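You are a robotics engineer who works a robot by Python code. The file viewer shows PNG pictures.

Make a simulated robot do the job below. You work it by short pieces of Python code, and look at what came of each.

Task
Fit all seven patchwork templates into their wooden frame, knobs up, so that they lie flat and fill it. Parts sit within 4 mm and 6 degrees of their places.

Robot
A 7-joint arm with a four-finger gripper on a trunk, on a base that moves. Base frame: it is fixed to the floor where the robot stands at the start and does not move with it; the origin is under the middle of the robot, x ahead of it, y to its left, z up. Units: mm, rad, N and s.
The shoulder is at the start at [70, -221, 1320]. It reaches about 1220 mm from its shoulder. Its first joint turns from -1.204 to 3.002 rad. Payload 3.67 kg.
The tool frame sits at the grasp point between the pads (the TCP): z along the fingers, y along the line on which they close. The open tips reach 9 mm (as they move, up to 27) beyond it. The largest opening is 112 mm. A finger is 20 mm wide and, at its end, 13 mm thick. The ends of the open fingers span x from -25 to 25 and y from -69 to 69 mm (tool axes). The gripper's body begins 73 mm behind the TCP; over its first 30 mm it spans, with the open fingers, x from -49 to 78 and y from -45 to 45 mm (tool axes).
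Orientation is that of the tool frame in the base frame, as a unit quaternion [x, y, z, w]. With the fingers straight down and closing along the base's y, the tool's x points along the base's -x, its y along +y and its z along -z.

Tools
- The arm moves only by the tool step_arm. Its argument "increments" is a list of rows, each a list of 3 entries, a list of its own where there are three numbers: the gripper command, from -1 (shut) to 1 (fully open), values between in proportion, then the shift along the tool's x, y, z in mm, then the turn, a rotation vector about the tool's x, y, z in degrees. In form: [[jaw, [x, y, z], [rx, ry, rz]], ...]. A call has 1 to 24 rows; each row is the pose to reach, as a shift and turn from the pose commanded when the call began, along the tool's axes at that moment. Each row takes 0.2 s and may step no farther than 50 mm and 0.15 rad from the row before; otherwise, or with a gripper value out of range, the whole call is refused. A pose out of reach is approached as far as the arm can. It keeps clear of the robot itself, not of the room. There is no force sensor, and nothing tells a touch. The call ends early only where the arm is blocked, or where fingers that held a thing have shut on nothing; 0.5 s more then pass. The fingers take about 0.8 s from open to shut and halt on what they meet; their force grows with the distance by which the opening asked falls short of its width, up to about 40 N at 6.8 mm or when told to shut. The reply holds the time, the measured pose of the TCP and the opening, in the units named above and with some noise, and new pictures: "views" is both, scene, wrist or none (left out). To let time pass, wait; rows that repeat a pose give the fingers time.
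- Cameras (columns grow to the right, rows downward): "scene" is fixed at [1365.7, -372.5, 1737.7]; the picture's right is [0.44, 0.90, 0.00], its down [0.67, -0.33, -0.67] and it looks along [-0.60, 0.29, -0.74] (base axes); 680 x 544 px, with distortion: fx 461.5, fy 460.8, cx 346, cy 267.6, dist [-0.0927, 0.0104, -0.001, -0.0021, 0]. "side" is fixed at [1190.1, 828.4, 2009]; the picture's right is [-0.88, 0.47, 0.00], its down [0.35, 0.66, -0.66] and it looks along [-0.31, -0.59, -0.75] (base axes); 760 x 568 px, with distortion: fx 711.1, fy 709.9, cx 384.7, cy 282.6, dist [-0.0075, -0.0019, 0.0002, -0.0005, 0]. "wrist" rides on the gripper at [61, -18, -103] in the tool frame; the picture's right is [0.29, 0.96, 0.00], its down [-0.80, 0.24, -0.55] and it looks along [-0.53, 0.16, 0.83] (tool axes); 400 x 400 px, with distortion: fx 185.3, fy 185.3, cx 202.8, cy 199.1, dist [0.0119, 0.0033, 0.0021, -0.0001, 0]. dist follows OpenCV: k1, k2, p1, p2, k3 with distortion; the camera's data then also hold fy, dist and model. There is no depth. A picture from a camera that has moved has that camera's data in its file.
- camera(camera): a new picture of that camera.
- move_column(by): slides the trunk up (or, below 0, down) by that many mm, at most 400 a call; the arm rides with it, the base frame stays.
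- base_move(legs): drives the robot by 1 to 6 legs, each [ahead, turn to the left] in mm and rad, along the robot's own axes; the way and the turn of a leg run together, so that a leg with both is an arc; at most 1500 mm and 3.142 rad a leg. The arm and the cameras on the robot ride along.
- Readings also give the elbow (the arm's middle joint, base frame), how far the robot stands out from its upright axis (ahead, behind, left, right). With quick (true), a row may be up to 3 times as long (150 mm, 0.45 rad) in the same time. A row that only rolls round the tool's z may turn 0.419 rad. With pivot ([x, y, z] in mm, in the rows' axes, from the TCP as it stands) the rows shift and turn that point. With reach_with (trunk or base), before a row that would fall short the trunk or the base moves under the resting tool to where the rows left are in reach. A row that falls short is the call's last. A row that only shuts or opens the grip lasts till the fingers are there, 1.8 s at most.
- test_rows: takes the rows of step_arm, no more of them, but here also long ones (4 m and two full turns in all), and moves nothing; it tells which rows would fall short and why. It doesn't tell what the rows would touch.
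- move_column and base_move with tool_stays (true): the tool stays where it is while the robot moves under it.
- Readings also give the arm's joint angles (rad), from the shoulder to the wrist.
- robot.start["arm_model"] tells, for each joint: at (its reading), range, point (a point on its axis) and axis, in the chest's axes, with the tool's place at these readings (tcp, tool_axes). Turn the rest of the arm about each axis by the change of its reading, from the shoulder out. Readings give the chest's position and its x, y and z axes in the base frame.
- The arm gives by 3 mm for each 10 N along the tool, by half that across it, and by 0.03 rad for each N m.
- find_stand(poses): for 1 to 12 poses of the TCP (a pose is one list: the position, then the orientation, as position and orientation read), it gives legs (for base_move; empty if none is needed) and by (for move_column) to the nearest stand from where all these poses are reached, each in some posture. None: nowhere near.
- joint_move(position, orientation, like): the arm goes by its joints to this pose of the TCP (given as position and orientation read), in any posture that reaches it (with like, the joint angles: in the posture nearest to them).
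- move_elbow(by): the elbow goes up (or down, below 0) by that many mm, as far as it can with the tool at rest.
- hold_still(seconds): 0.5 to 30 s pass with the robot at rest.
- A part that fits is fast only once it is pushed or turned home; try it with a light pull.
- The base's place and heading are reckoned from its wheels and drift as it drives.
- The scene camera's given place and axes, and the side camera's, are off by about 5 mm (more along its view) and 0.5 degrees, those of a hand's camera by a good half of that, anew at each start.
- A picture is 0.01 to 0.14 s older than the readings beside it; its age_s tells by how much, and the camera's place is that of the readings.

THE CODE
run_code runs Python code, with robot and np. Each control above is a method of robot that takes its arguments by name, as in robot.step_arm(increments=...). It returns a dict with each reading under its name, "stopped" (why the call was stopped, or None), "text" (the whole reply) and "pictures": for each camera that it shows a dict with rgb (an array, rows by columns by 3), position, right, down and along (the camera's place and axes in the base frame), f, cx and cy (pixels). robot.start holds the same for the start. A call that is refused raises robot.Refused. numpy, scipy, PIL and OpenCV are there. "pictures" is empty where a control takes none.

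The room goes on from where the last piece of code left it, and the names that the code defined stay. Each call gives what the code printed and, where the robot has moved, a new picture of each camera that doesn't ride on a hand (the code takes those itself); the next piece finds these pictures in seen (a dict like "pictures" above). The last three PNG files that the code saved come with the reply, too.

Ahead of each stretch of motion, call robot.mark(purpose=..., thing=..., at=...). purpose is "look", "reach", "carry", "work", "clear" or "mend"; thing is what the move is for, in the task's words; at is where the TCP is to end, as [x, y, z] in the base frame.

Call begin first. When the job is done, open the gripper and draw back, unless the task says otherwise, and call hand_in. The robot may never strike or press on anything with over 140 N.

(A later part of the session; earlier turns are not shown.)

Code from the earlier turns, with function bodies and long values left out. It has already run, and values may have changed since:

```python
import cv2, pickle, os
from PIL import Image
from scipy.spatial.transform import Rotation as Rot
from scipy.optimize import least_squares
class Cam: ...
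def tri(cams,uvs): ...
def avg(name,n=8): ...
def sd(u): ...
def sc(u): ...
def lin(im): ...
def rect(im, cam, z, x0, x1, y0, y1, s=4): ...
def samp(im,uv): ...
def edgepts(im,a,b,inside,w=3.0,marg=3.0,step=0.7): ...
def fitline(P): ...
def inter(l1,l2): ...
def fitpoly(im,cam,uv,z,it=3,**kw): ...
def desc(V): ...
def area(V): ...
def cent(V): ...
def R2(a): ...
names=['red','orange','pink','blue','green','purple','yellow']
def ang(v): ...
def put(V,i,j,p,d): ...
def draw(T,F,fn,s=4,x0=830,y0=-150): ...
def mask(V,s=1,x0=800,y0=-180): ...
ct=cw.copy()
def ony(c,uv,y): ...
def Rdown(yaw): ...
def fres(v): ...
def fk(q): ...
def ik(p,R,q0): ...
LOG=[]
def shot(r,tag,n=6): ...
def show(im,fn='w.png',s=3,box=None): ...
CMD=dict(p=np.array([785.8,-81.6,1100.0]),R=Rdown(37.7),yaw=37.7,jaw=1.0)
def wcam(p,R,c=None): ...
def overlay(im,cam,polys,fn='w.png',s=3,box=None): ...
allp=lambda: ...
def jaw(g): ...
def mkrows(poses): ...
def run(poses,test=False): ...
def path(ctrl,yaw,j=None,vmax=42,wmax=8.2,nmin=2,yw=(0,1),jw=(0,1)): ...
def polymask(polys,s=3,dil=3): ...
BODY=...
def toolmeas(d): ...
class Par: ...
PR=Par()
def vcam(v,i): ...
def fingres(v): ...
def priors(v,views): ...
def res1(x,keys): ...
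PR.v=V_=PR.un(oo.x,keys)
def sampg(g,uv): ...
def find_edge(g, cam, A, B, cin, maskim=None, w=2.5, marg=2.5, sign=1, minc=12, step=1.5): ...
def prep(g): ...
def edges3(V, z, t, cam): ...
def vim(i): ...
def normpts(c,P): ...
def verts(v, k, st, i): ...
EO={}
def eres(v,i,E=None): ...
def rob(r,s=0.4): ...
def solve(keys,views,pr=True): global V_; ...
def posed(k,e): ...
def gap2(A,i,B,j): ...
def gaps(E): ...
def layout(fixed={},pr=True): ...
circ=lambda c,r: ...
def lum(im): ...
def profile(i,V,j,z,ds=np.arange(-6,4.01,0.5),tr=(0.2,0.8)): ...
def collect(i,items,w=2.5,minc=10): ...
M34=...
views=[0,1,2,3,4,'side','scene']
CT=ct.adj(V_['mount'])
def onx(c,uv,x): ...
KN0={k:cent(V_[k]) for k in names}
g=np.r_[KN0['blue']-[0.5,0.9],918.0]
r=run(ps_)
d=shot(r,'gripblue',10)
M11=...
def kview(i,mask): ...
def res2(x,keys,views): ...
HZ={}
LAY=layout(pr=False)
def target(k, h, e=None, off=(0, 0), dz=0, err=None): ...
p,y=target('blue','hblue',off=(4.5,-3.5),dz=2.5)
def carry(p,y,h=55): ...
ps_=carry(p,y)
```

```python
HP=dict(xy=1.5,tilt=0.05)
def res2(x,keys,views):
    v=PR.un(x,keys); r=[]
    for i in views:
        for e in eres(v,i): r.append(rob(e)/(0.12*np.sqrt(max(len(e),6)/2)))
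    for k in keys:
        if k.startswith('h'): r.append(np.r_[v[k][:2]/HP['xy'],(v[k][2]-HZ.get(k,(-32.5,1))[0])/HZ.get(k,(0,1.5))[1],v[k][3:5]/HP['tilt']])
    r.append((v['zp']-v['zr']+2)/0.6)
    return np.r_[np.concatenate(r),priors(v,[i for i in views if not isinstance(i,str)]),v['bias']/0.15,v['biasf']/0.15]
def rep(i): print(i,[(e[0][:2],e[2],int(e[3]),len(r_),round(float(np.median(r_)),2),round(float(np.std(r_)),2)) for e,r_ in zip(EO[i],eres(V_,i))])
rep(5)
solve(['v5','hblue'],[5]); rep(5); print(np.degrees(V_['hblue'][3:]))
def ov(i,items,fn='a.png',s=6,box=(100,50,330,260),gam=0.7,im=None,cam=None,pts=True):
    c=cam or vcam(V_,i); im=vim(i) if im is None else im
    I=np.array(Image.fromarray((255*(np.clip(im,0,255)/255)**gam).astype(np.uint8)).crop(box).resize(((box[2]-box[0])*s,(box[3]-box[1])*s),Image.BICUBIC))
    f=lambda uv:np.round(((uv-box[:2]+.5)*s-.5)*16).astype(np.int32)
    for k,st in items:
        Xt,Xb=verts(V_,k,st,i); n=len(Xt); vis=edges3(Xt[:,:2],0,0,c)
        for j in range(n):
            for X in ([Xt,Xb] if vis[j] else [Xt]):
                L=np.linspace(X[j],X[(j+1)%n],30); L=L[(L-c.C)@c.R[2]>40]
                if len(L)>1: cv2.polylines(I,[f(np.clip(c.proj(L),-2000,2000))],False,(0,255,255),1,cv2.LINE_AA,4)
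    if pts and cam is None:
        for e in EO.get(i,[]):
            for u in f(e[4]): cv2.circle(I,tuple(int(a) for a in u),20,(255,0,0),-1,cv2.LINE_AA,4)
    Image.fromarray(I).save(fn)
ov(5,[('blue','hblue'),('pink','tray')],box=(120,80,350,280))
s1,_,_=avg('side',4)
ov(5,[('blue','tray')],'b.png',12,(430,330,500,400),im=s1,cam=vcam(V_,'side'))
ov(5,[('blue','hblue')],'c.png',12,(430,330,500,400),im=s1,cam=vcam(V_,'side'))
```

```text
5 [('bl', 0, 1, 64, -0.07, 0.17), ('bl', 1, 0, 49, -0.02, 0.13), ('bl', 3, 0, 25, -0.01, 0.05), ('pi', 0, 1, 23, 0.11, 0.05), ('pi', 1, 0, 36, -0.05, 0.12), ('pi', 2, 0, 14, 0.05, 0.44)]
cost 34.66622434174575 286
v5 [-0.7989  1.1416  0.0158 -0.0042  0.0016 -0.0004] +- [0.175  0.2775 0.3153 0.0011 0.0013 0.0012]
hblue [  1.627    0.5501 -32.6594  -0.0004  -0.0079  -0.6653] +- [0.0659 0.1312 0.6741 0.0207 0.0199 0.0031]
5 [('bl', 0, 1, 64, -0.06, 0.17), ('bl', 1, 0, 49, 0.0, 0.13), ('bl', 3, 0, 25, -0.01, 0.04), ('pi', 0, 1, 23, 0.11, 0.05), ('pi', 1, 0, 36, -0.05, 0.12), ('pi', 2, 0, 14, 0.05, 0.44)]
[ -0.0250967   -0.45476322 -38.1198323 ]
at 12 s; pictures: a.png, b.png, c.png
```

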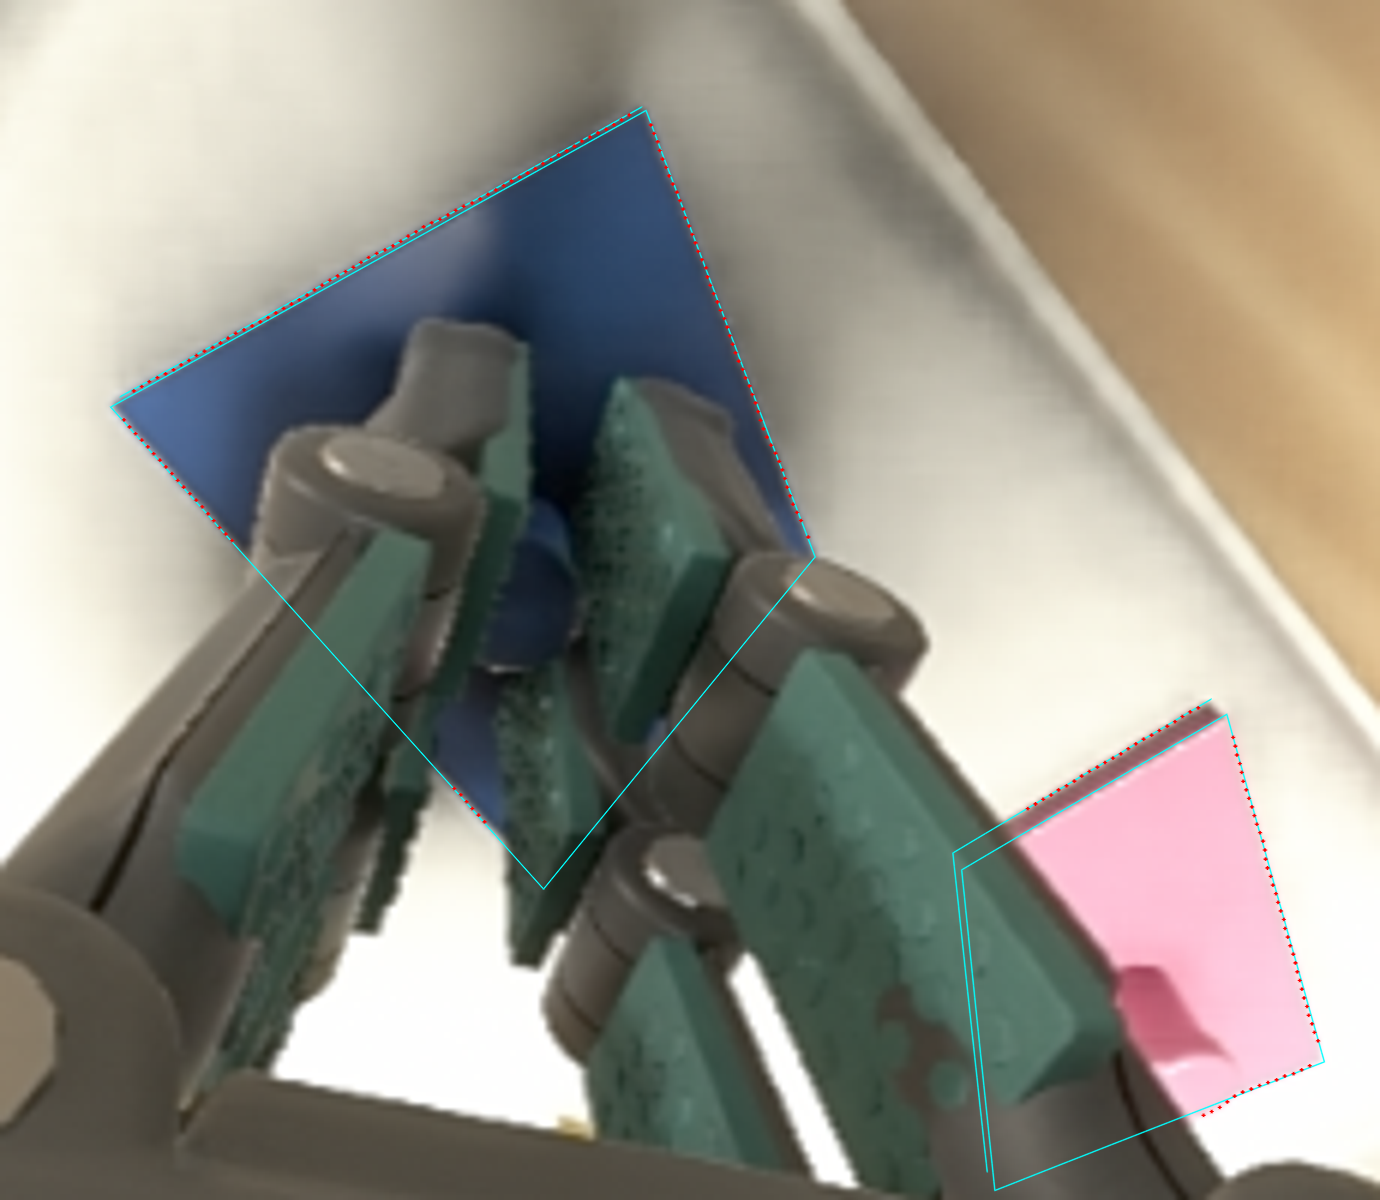

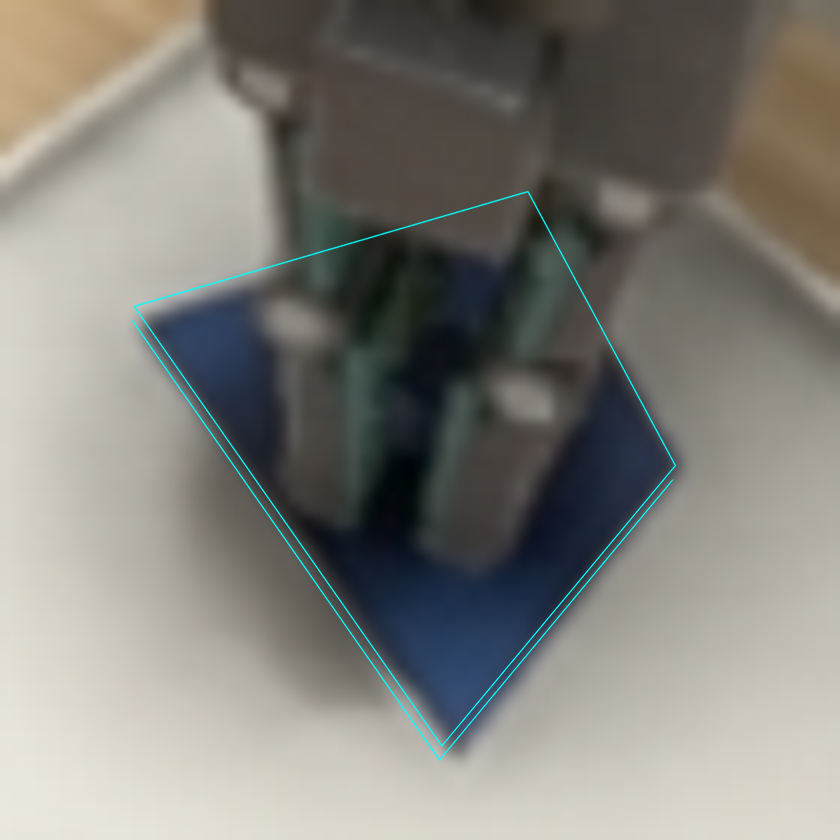

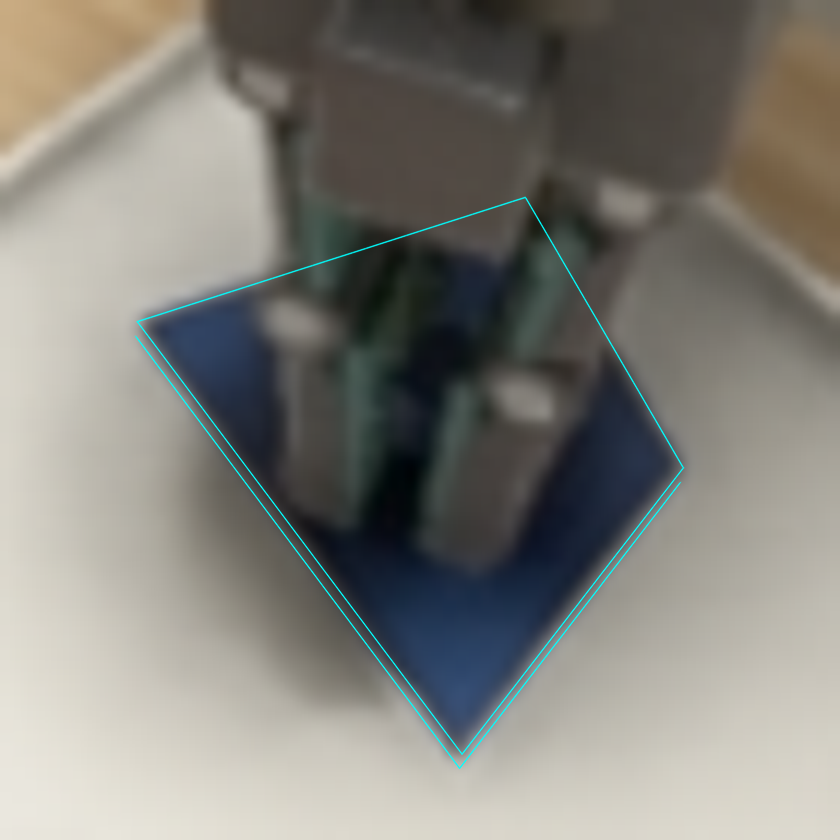

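```python
HP['tilt']=0.01
p,y=target('blue','hblue',off=(4.5,-3.5),dz=2.5)
robot.mark(purpose='carry',thing='blue patchwork template',at=[float(a) for a in target('blue','hblue')[0].round(1)])
r=run(carry(p,y,45)); d=shot(r,'hoverblue',12); show(d['im'],'a.png')
kview(6,M11)
ov(6,[('blue','hblue'),('frame','tray')],'b.png',4,(0,0,400,300))
```

```text
t 15.3 pos [894.5, 43.2, 930.9] cmd [895.8  42.5 930.2] -35.76 gap 11.2 rot err [ 0.07 -0.14 -0.09] j [2.073, 0.03, -0.531, 1.751, 0.913, -0.578, 0.159] chest [47.2, 15.2, 1319.9]
at 15 s; pictures: scene, side, a.png, b.png
```

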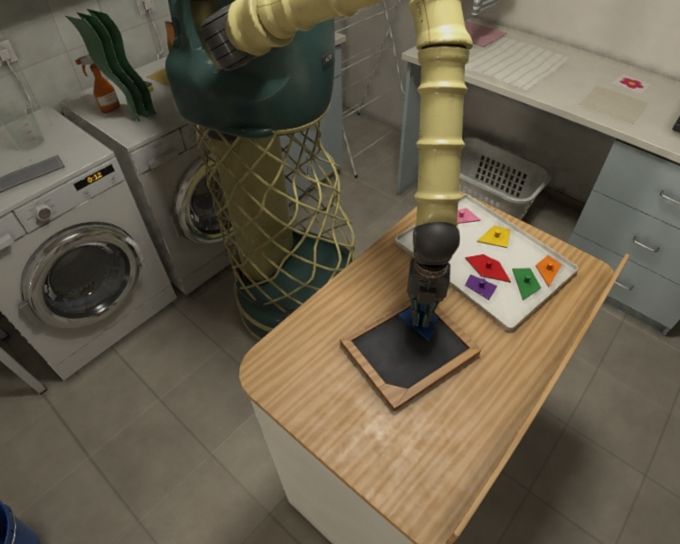

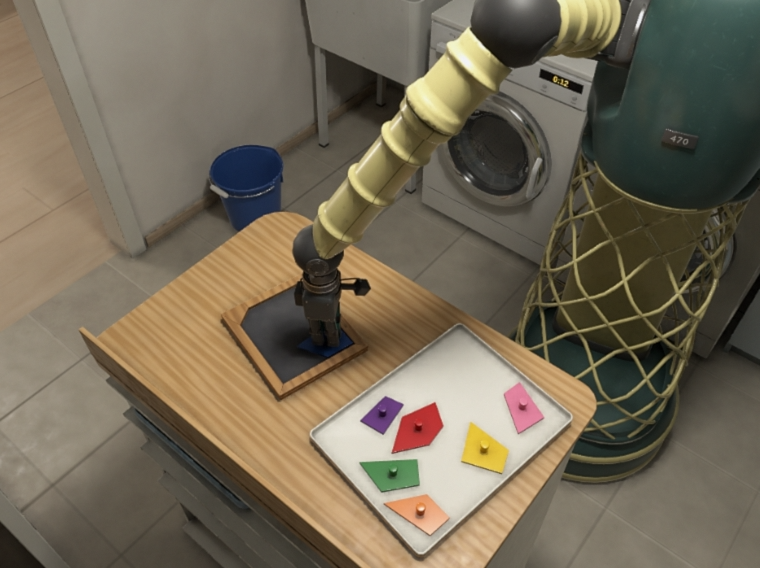

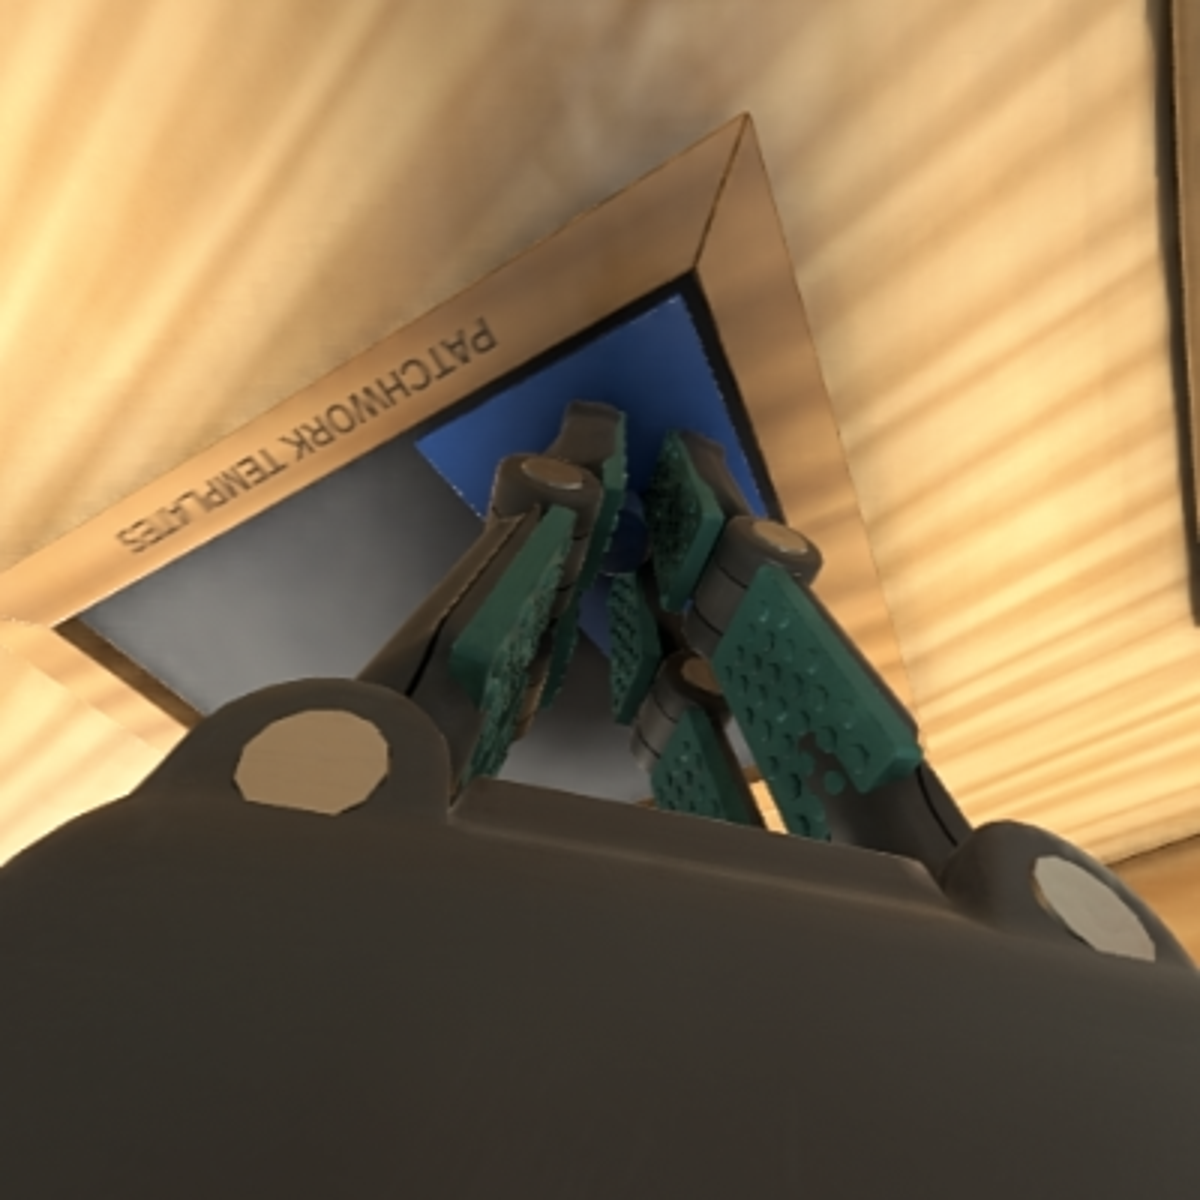

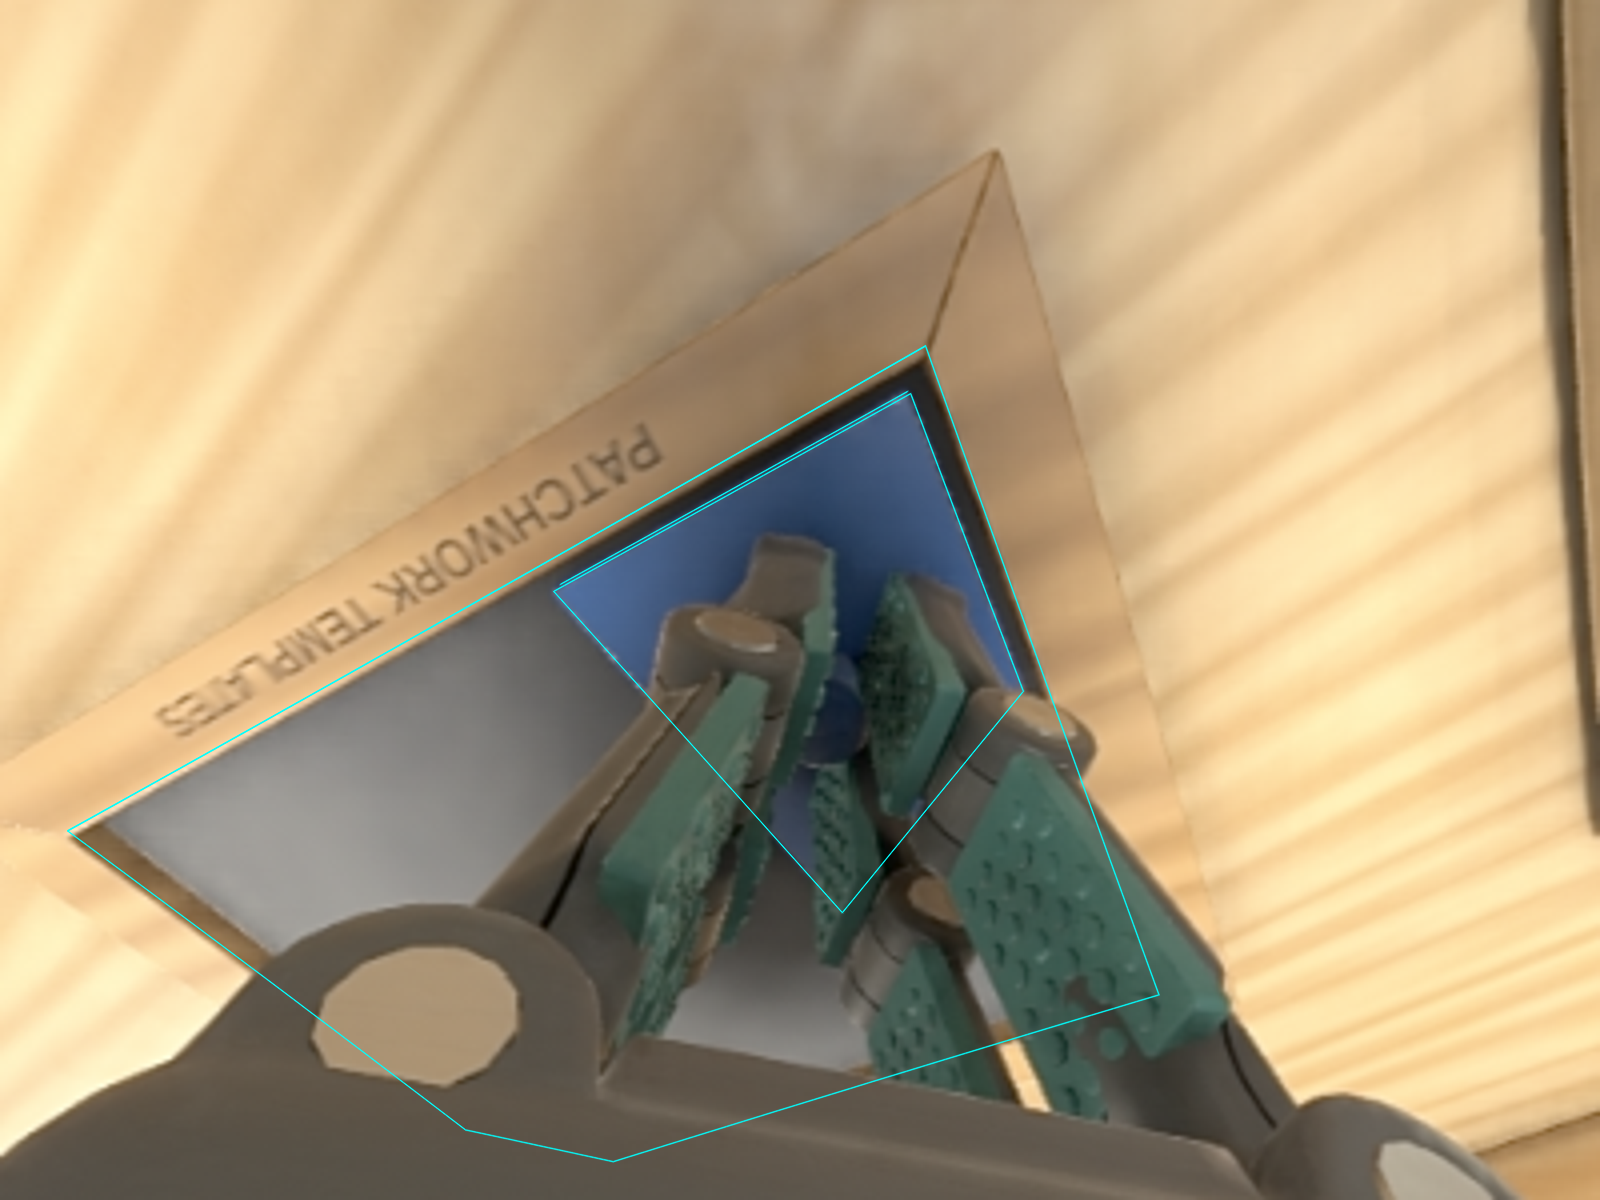

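```python
V_['biast']=np.zeros(3)
def projpoly(c,X,n=10):
    L=np.concatenate([np.linspace(X[j],X[(j+1)%len(X)],n) for j in range(len(X))]); L=L[(L-c.C)@c.R[2]>25]
    return np.clip(c.proj(L),-1500,1500)
def hullmask(c,X,shape,dil):
    m=np.zeros(shape,np.uint8); U=projpoly(c,X)
    if len(U)>2: cv2.fillConvexPoly(m,cv2.convexHull(np.round(U*16).astype(np.int32)),1,8,4)
    return cv2.dilate(m,cv2.getStructuringElement(cv2.MORPH_ELLIPSE,(2*dil+1,2*dil+1))) if dil else m
def collect(i,items,w=2.5,minc=6,skip=(),hd=2):
    c=vcam(PR.v,i); im=vim(i); m0=MASKS.get(i,np.zeros(im.shape[:2],np.uint8)) if isinstance(i,str) else LOG[i]['mask']
    g=prep(lum(im)); out=[]
    mh=m0.copy()
    for k,st in items:
        if k=='frame': continue
        Xt,Xb=verts(PR.v,k,st,i)
        if st.startswith('h'): mh|=hullmask(c,np.r_[Xt,Xb],m0.shape,hd)
        else:
            cc=circ(cent(Xt[:,:2]),8); z=Xt[0,2]
            mh|=hullmask(c,np.r_[np.c_[cc,np.full(23,z)],np.c_[cc,np.full(23,z+20)]],m0.shape,2)
    for k,st in items:
        Xt,Xb=verts(PR.v,k,st,i); n=len(Xt); vis=edges3(Xt[:,:2],0,0,c)
        top=k!='frame' and st!='tray' and not(st.startswith('h') and LOG[i]['tag'].startswith('grip'))
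        for j in range(n):
            if (k,j) in skip: continue
            X=Xb if (vis[j] and not top) else Xt
            P=find_edge(g,c,X[j],X[(j+1)%n],X.mean(0),m0 if st.startswith('h') else mh,w=w,minc=minc,sign=-1 if top else 1)
            if len(P)>=4: out.append((k,st,j,2 if top else int(vis[j]),P,normpts(c,P)))
    EO[i]=out
MASKS={}
def eres(v,i,E=None):
    c=vcam(v,i); r=[]; bi=0 if not isinstance(i,str) else (1 if i.startswith('side') else 2); cache={}
    for k,st,j,vis,P,N in (EO[i] if E is None else E):
        if (k,st) not in cache: cache[k,st]=[(X-c.C)@c.R.T for X in verts(v,k,st,i)]
        Y=cache[k,st][1 if vis==1 else 0]; a=Y[j];b=Y[(j+1)%len(Y)]
        l=np.array([a[1]*b[2]-a[2]*b[1],a[2]*b[0]-a[0]*b[2],a[0]*b[1]-a[1]*b[0]]); l/=np.hypot(l[0],l[1])
        if l@Y.mean(0)>0:l=-l
        r.append(N@l*c.K[0,0]-(v['biasf'][bi] if k=='frame' else v['biast'][bi] if vis==2 else v['bias'][bi]))
    return r
def res2(x,keys,views):
    v=PR.un(x,keys); r=[]
    for i in views:
        for e in eres(v,i): r.append(rob(e)/(0.12*np.sqrt(max(len(e),6)/2)))
    for k in keys:
        if k.startswith('h'):
            if k in HL: r.append((v[k]-v[HL[k]])/np.array([.3,.3,.15,.004,.004,.02]))
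            else: r.append(np.r_[v[k][:2]/HP['xy'],v[k][3:5]/HP['tilt']])
            if k in HG:
                i=HG[k]; Xt,_=verts(v,k[1:],k,i); r.append((Xt[:,2]-v['zt'][0])/0.3)
    r.append((v['zp']-v['zr']+2)/0.6)
    return np.r_[np.concatenate(r),priors(v,[i for i in views if not isinstance(i,str)]),v['bias']/0.15,v['biasf']/0.15,v['biast']/0.25]
HL={'hblue2':'hblue'}; HG={'hblue':5}
V_['hblue2']=V_['hblue'].copy()
it6=[('blue','hblue2'),('frame','tray')]
for w in(3,2):
    collect(6,it6,w=w,skip=[('blue',3)]); solve(['v6','hblue2'],[6],w==2)
rep(6)
views=[0,1,2,3,4,5,6,'side','scene']
import time;t0=time.time()
solve(list(V_.keys()),views); rep(6); print(time.time()-t0)
LAY=layout()
def heldpose(k,h,i):
    Xt,_=verts(V_,k,h,i); c=Xt[:,:2].mean(0); L=V_[k]-KN0[k]; A=L-L.mean(0);B=Xt[:,:2]-c
    a=np.arctan2((A[:,0]*B[:,1]-A[:,1]*B[:,0]).sum(),(A*B).sum())
    return np.r_[c-R2(a)@L.mean(0),a],Xt[:,2]
e,z=heldpose('blue','hblue2',6); print(e,np.degrees(e[2]),z,gaps({'blue':e}))
ov(6,it6,box=(120,70,280,200),s=9)
```

```text
cost 28.53228726536608 446
v6 [-0.648   0.8093 -0.3305  0.0023 -0.0016 -0.0006] +- [0.0782 0.0842 0.2023 0.0013 0.0013 0.0008]
hblue2 [  1.1546   0.4178 -32.6696   0.0003  -0.008   -0.6584] +- [0.0616 0.0666 0.1496 0.004  0.004  0.0024]
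6 [('bl', 0, 2, 65, 0.05, 0.26), ('bl', 1, 2, 50, 0.06, 0.2), ('fr', 0, 1, 162, 0.04, 0.12), ('fr', 1, 0, 57, 0.05, 0.15), ('fr', 4, 0, 33, 0.04, 0.05)]
cost 210.0389263580246 4110
mount [-5.119  -0.506   3.8837  0.0003 -0.001   0.001 ] +- [0.2221 0.1963 1.0398 0.001  0.0011 0.0012]
side [-2.3521  1.9855 -4.2275  0.0002 -0.      0.0051] +- [1.9422 1.9428 2.1196 0.0015 0.0014 0.0011]
scene [ 5.8699  3.9898  3.7393 -0.0034  0.0067 -0.003 ] +- [1.4556 1.3157 2.0622 0.001  0.0014 0.0012]
zt [886.4887] +- [1.1113]
zr [897.9208] +- [1.1186]
fing [ 24.4723   5.0929 -36.3922  24.4738   5.8166   8.7547] +- [0.3469 0.3539 1.0577 0.2996 0.4038 0.9619]
red L [69.8 51.1 45.8 69.  74.4] A [132.1  76.6 130.8 139.5  61. ] area -5604 [829.8 287.2]
orange L [74.4 54.9 44.8 93.5] A [ 48.4 119.1  90.3 102.2] area -3831 [904.4 424.9]
pink L [42.  84.4 61.5 85.9] A [116.7  76.8  98.1  68.4] area -4178 [641.7 337.9]
blue L [69.2 57.1 66.6 93.7] A [ 82.1  89.9 122.6  65.4] area -4813 [683.7 211.2]
green L [100.7  47.6  65.9  66.2] A [ 58.   89.6  97.8 114.6] area -4377 [911.4 343.3]
purple L [38.6 72.  50.5 69. ] A [103.   87.   87.7  82.3] area -3115 [873.1 232.3]
yellow L [86.7 47.  73.3 81.5] A [ 63.3 111.5  91.9  93.3] area -4878 [750.5 378. ]
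frame L [200.4 160.9 170.5  45.3 125.6] A [ 90.   89.8  89.9 130.7 139.5] area -31600 [942.6 -11.8]
v0 [ 0.0838  0.4207  0.1131 -0.0009  0.0006 -0.0003] +- [0.3824 0.3785 0.384  0.001  0.0011 0.0009]
v1 [ 0.5507  0.2497 -0.4071 -0.002   0.0006  0.001 ] +- [0.3235 0.3214 0.2857 0.0009 0.0012 0.0008]
v2 [ 0.2167 -0.1911  0.2984 -0.0027  0.0047 -0.0037] +- [0.3008 0.2784 0.2598 0.001  0.0009 0.0007]
v3 [0.5686 0.4477 0.1579 0.0019 0.0022 0.0016] +- [0.2676 0.2721 0.2633 0.0011 0.0011 0.0008]
th [4.1044] +- [0.1628]
bias [-0.1719 -0.0752 -0.1229] +- [0.0516 0.0417 0.0333]
biasf [-0.0502 -0.09   -0.0474] +- [0.0898 0.0851 0.0778]
v4 [ 0.834   0.9304  0.6424 -0.0004  0.0049  0.0008] +- [0.2674 0.2666 0.2537 0.0011 0.001  0.0008]
v5 [-0.4125  0.8247  0.4497 -0.0042  0.0013 -0.0007] +- [0.2976 0.3251 0.2902 0.0011 0.0013 0.0013]
hblue [  1.3743   0.7957 -32.0115   0.0036  -0.0028  -0.6645] +- [0.269  0.272  1.0931 0.0039 0.0038 0.0025]
zp [895.9208] +- [1.2694]
v6 [-0.704   0.6087 -0.0239  0.0019 -0.0016 -0.001 ] +- [0.3079 0.3336 0.3139 0.0013 0.0013 0.001 ]
biast [ 0.2017 -0.      0.    ] +- [0.2014 0.25   0.25  ]
hblue2 [  1.1055   0.6417 -32.02     0.0041  -0.0029  -0.6575] +- [0.324  0.2755 1.1033 0.0056 0.0055 0.003 ]
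6 [('bl', 0, 2, 65, 0.02, 0.26), ('bl', 1, 2, 50, 0.03, 0.18), ('fr', 0, 1, 162, 0.02, 0.12), ('fr', 1, 0, 57, 0.04, 0.14), ('fr', 4, 0, 33, 0.03, 0.05)]
3.987701654434204
mean gap 0.5909594862701714
('red', 1, 'frame', 2) [0.34 0.28]
('red', 2, 'frame', 3) [0.85 0.74]
('red', 3, 'frame', 4) [0.5  0.38]
('orange', 1, 'frame', 4) [0.51 0.43]
('orange', 2, 'frame', 0) [0.6  0.34]
('pink', 1, 'frame', 0) [0.42 0.89]
('blue', 0, 'frame', 0) [0.73 0.88]
('blue', 1, 'frame', 1) [0.44 0.43]
('green', 0, 'frame', 1) [0.73 0.54]
('green', 1, 'frame', 2) [0.74 0.9 ]
('purple', 3, 'frame', 2) [0.64 0.68]
('red', 4, 'orange', 0) [0.5 0.3]
('blue', 2, 'green', 3) [1.11 0.59]
('pink', 0, 'orange', 3) [0.75 0.47]
('yellow', 3, 'orange', 3) [0.44 0.28]
('yellow', 3, 'red', 0) [0.34 0.58]
('purple', 0, 'red', 0) [0.65 0.99]
('pink', 2, 'blue', 3) [0.62 0.63]
('yellow', 1, 'blue', 3) [0.46 0.62]
('yellow', 1, 'green', 2) [0.27 0.23]
('purple', 2, 'green', 2) [0.83 0.84]
('pink', 3, 'yellow', 0) [0.81 0.5 ]
('yellow', 2, 'purple', 1) [0.53 0.83]
red [987.64 -71.78] -158.28
orange [912.45 -88.  ] 84.23
pink [890.63 -25.16] 10.52
blue [893.27  46.35] -73.89
green [969.8   65.58] -147.72
purple [998.36   8.94] 76.47
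yellow [946.95 -12.93] -25.98
[896.402084    43.07857723  -1.28265526] -73.49073319418774 [897.82044548 898.00014542 898.3877047  898.48496971] {('blue', 0, 'frame', 0): array([3.63067728, 3.29475943]), ('blue', 1, 'frame', 1): array([4.36538736, 3.95175515])}
at 15 s; pictures: a.png
```

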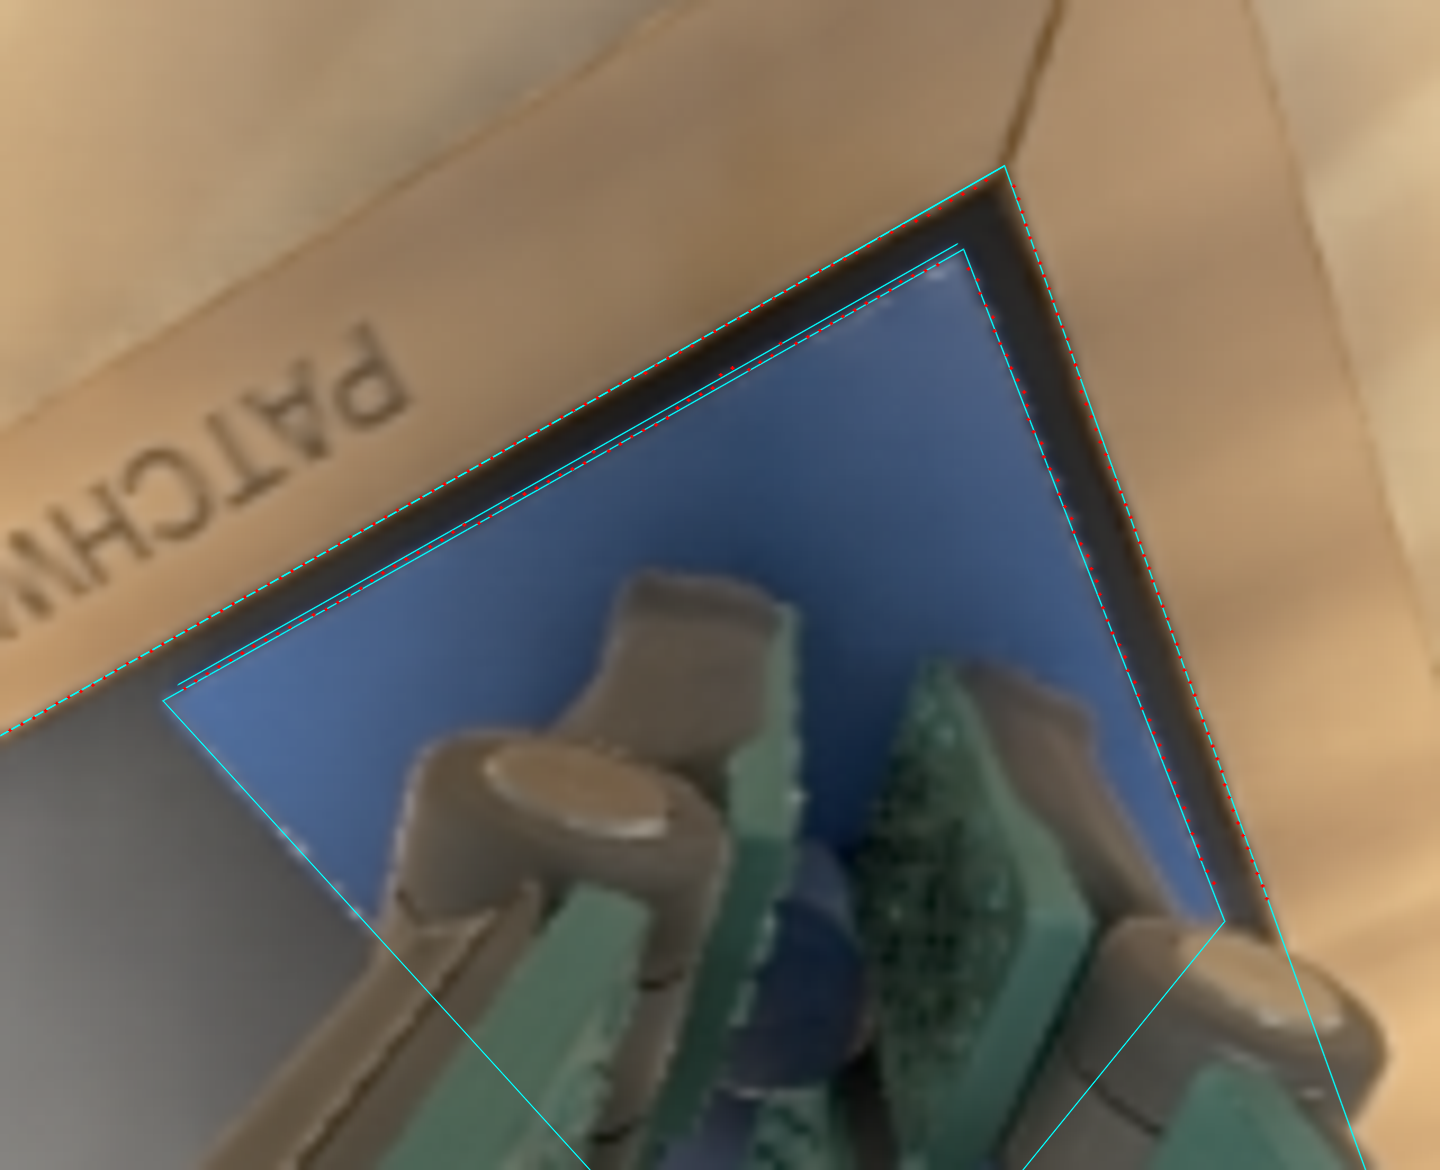

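```python
def snug(k,want,placed={}):
    # pose of k with the wanted gaps; want: {(other,edge):gap}
    def f(e):
        r=[]
        for key,g in gaps({**placed,k:e}).items():
            o_=(key[2],key[3]) if key[0]==k else (key[0],key[1]) if key[2]==k else None
            if o_ in want: r.append(g-want[o_])
        return np.r_[np.concatenate(r),1e-3*(e-LAY[k])]
    return least_squares(f,LAY[k]).x
def pg(E,k=None):
    for key,g in gaps(E).items():
        if k is None or k in(key[0],key[2]): print('  ',key,g.round(2))
def corr(k,h,i,et,dz):
    e,z=heldpose(k,h,i); da=(et[2]-e[2]+np.pi)%(2*np.pi)-np.pi
    return CMD['p']+np.r_[et[:2]-e[:2],V_['zp'][0]+dz-z.mean()],CMD['yaw']+np.degrees(da)
et=snug('blue',{('frame',0):0.05,('frame',1):0.05})
p,y=corr('blue','hblue2',6,et,0.3); print(p,y)
r=run(path([p],y,vmax=3)); d=shot(r,'setblue',12); kview(7,M11); V_['v7']=V_['v6'].copy()
V_['hblue3']=V_['hblue2'].copy(); HL['hblue3']='hblue2'
it=[('blue','hblue3'),('frame','tray')]
for w in(2.5,1.5):
    collect(7,it,w=w,skip=[('blue',0),('blue',1),('blue',3)],hd=0); solve(['v7'],[7],w<2)
rep(7)
e,z=heldpose('blue','hblue3',7); print(e,np.degrees(e[2]),z); pg({'blue':e})
ov(7,it,box=(120,70,280,200),s=9); ov(7,[],'b.png',box=(120,70,280,200),s=9,pts=False)
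```

```text
[891.8467835   46.09645247 928.25608537] -36.09725242956215
t 15.9 pos [892.8, 45.8, 926.9] cmd [891.8  46.1 928.3] -36.1 gap 11.2 rot err [ 0.07 -0.14 -0.27] j [2.07, 0.024, -0.525, 1.756, 0.918, -0.571, 0.168] chest [47.2, 15.2, 1319.9]
cost 21.662292284316973 275
v7 [ 0.4632  0.6316 -0.3735 -0.0009 -0.0019 -0.0021] +- [0.0821 0.0775 0.2102 0.0012 0.0013 0.0008]
7 [('fr', 0, 1, 137, 0.02, 0.07), ('fr', 1, 0, 34, -0.02, 0.19), ('fr', 4, 0, 31, 0.0, 0.03)]
[893.64310847  46.5652233   -1.28959373] -73.8882782877325 [895.61830715 895.60840768 895.99240824 896.24121579]
   ('blue', 0, 'frame', 0) [1.13 1.28]
   ('blue', 1, 'frame', 1) [0.28 0.26]
at 16 s; pictures: scene, side, a.png, b.png
```

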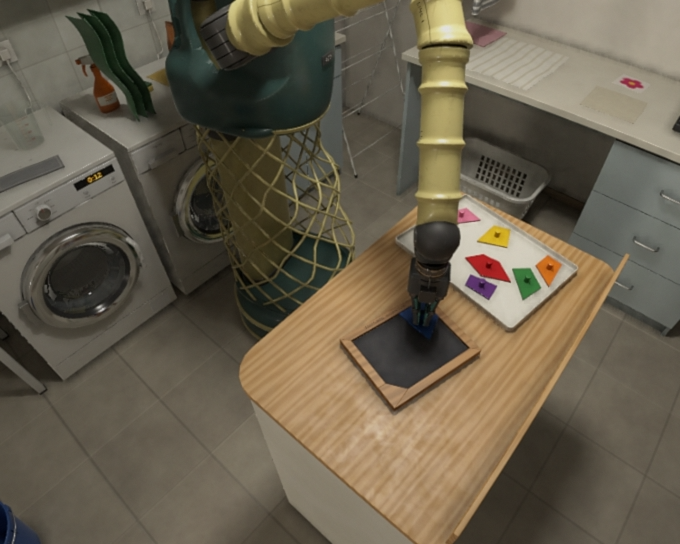

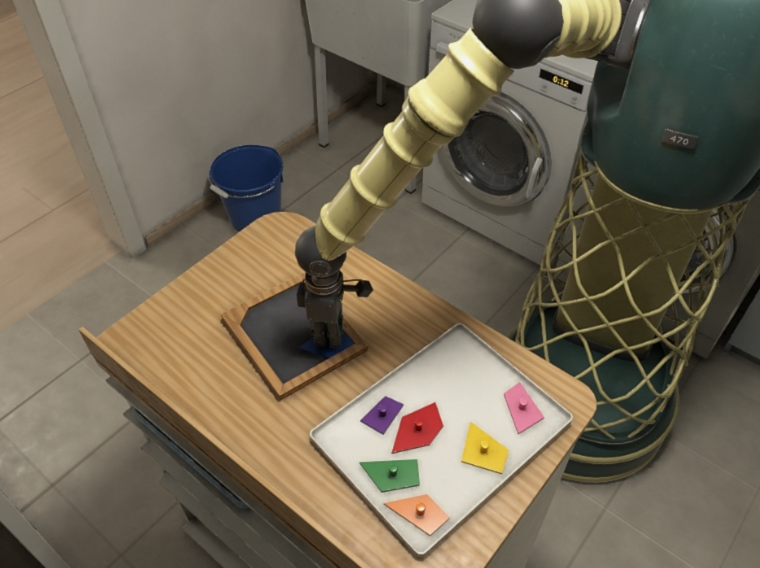

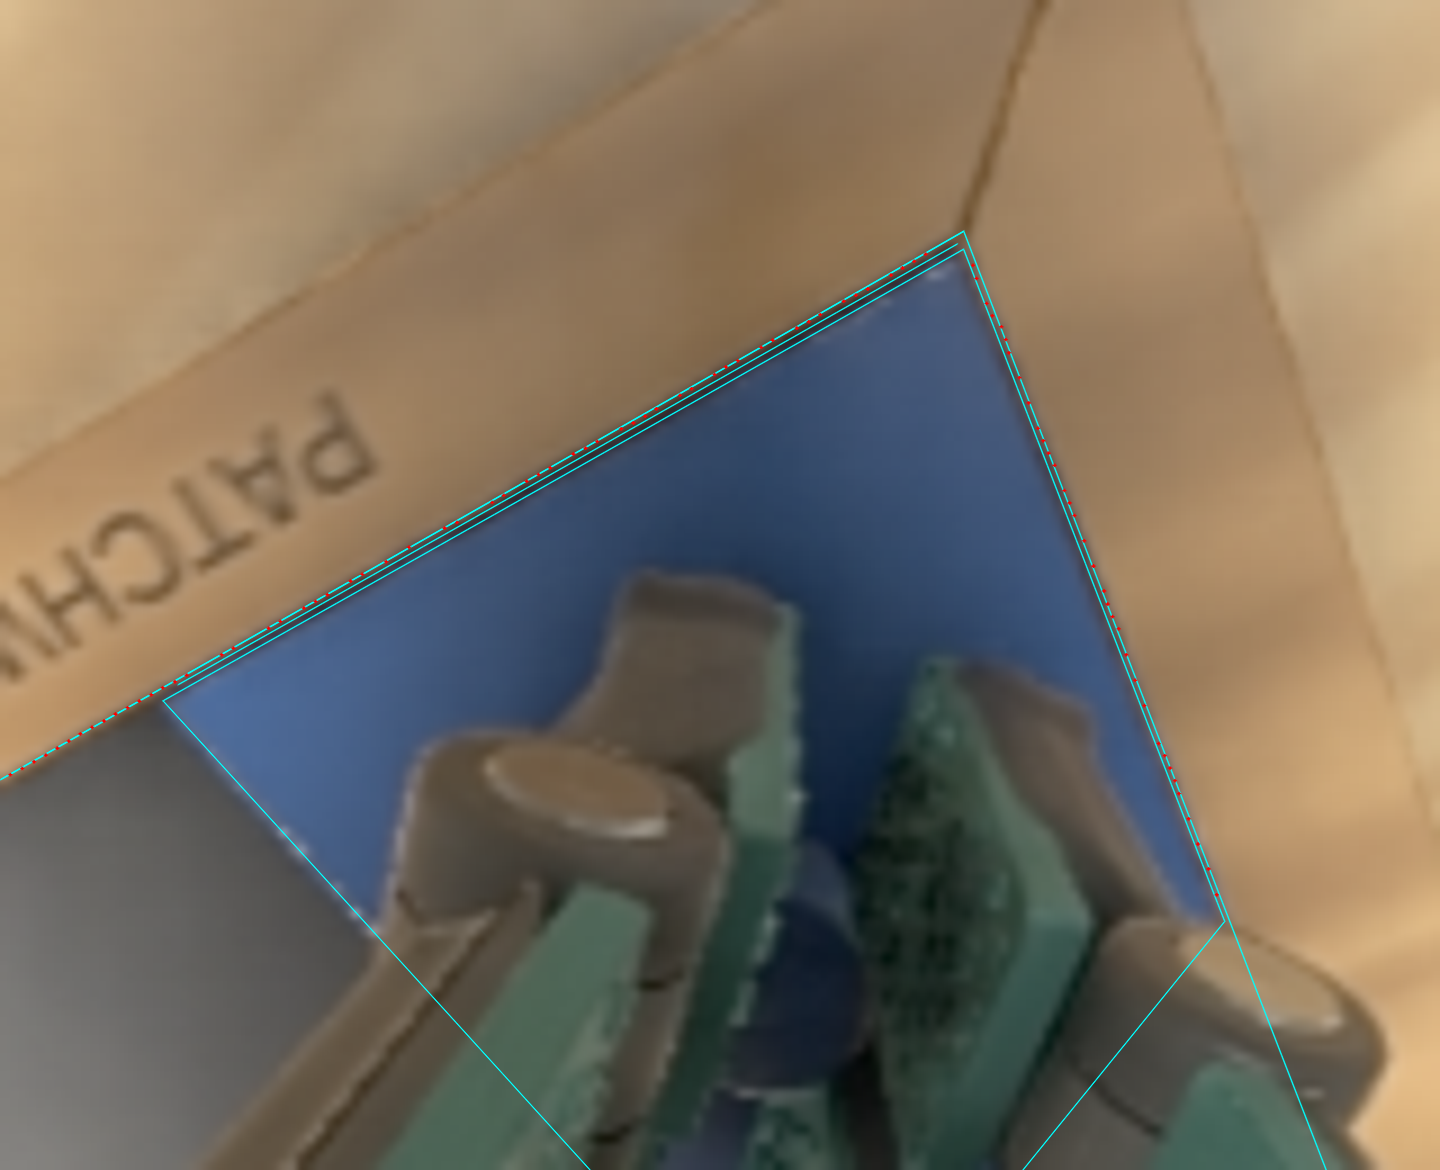

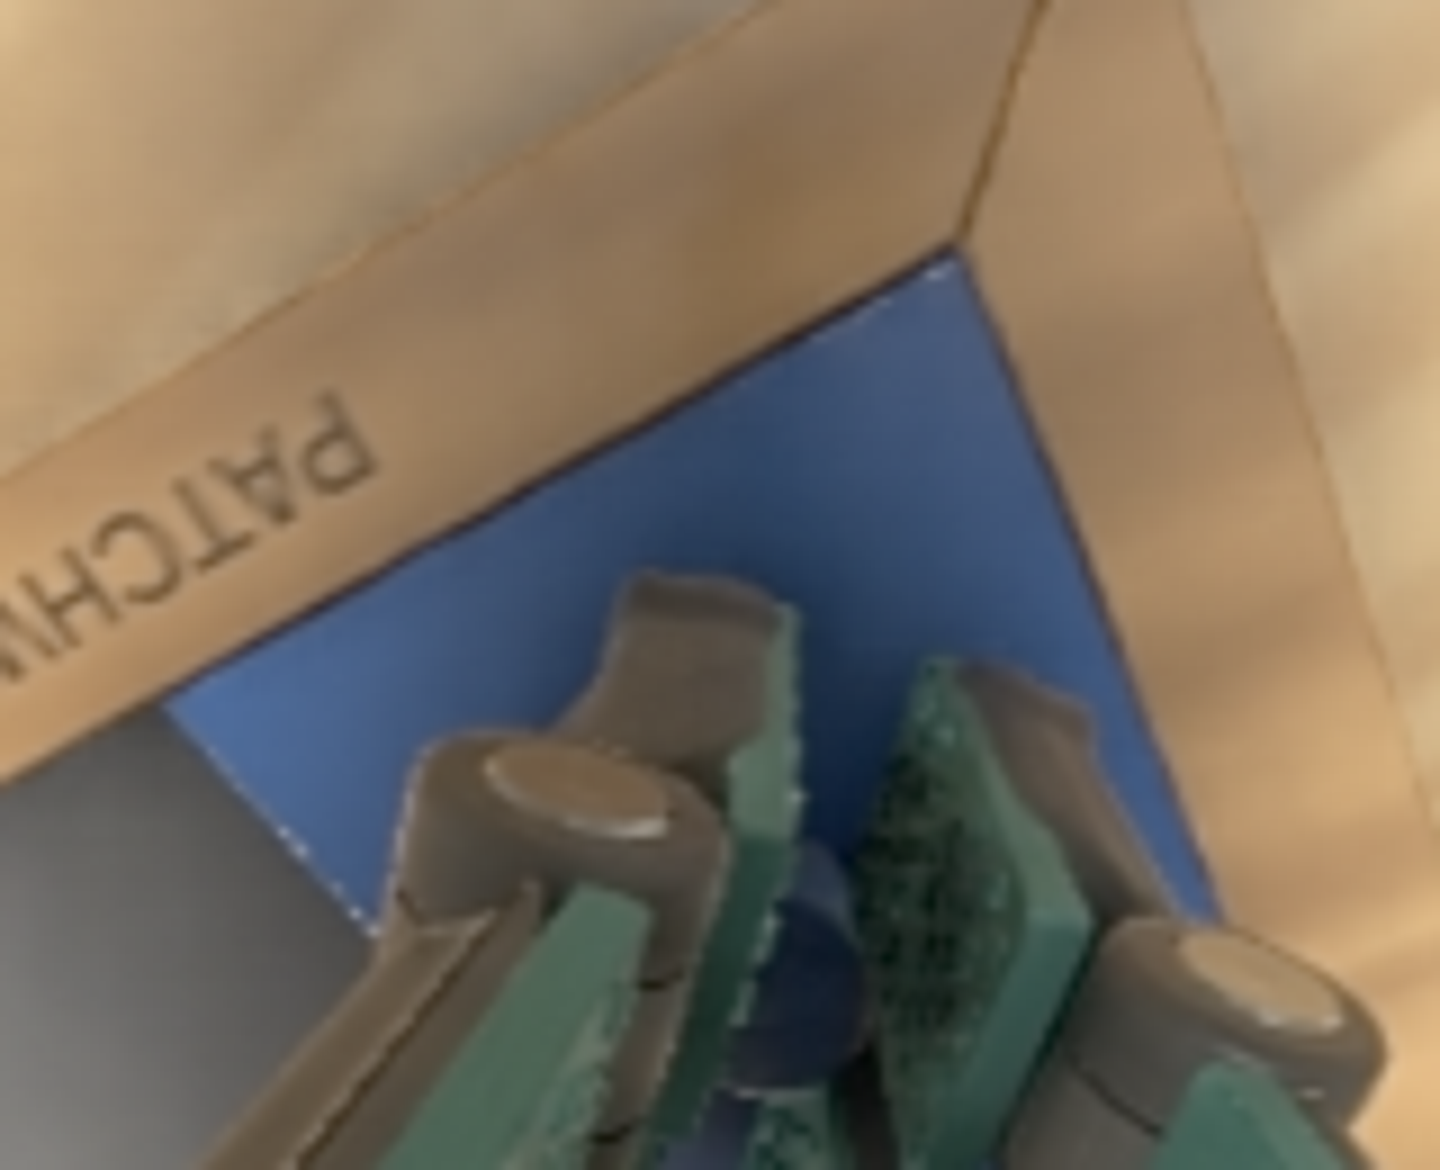

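```python
et=snug('blue',{('frame',0):-0.15,('frame',1):-0.1})
p,y=corr('blue','hblue3',7,et,0.0); print(p-CMD['p'],y)
r=run([(p,y,-1.0)]); d=shot(r,'setblue',12); kview(8,M11); V_['v8']=V_['v7'].copy()
for w in(2.5,1.5):
    collect(8,it,w=w,skip=[('blue',0),('blue',1),('blue',3)],hd=0); solve(['v8'],[8],w<2)
rep(8)
e,z=heldpose('blue','hblue3',8); print(e,np.degrees(e[2]),z); pg({'blue':e})
ov(8,it,box=(120,70,280,200),s=9); ov(8,[],'b.png',box=(120,70,280,200),s=9,pts=False)
```

```text
[-1.39540597  0.19519419  0.05572699] -36.03328106209516
t 16.6 pos [891.3, 47.1, 927.1] cmd [890.5  46.3 928.3] -36.03 gap 11.2 rot err [-0.22 -0.29 -0.44] j [2.073, 0.021, -0.524, 1.761, 0.92, -0.567, 0.169] chest [47.3, 15.1, 1319.9]
cost 21.26980371415968 194
v8 [ 1.106   0.7398 -0.0843 -0.0027 -0.0041 -0.0052] +- [0.1485 0.4311 0.3303 0.0013 0.0013 0.001 ]
8 [('fr', 0, 1, 91, -0.0, 0.07), ('fr', 4, 0, 30, -0.0, 0.04)]
[892.9591993   46.80783074  -1.29156004] -74.0009394655864 [895.96933686 895.81485357 896.30699582 896.74087531]
   ('blue', 0, 'frame', 0) [0.42 0.7 ]
   ('blue', 1, 'frame', 1) [-0.13 -0.03]
at 17 s; pictures: scene, side, a.png, b.png
```

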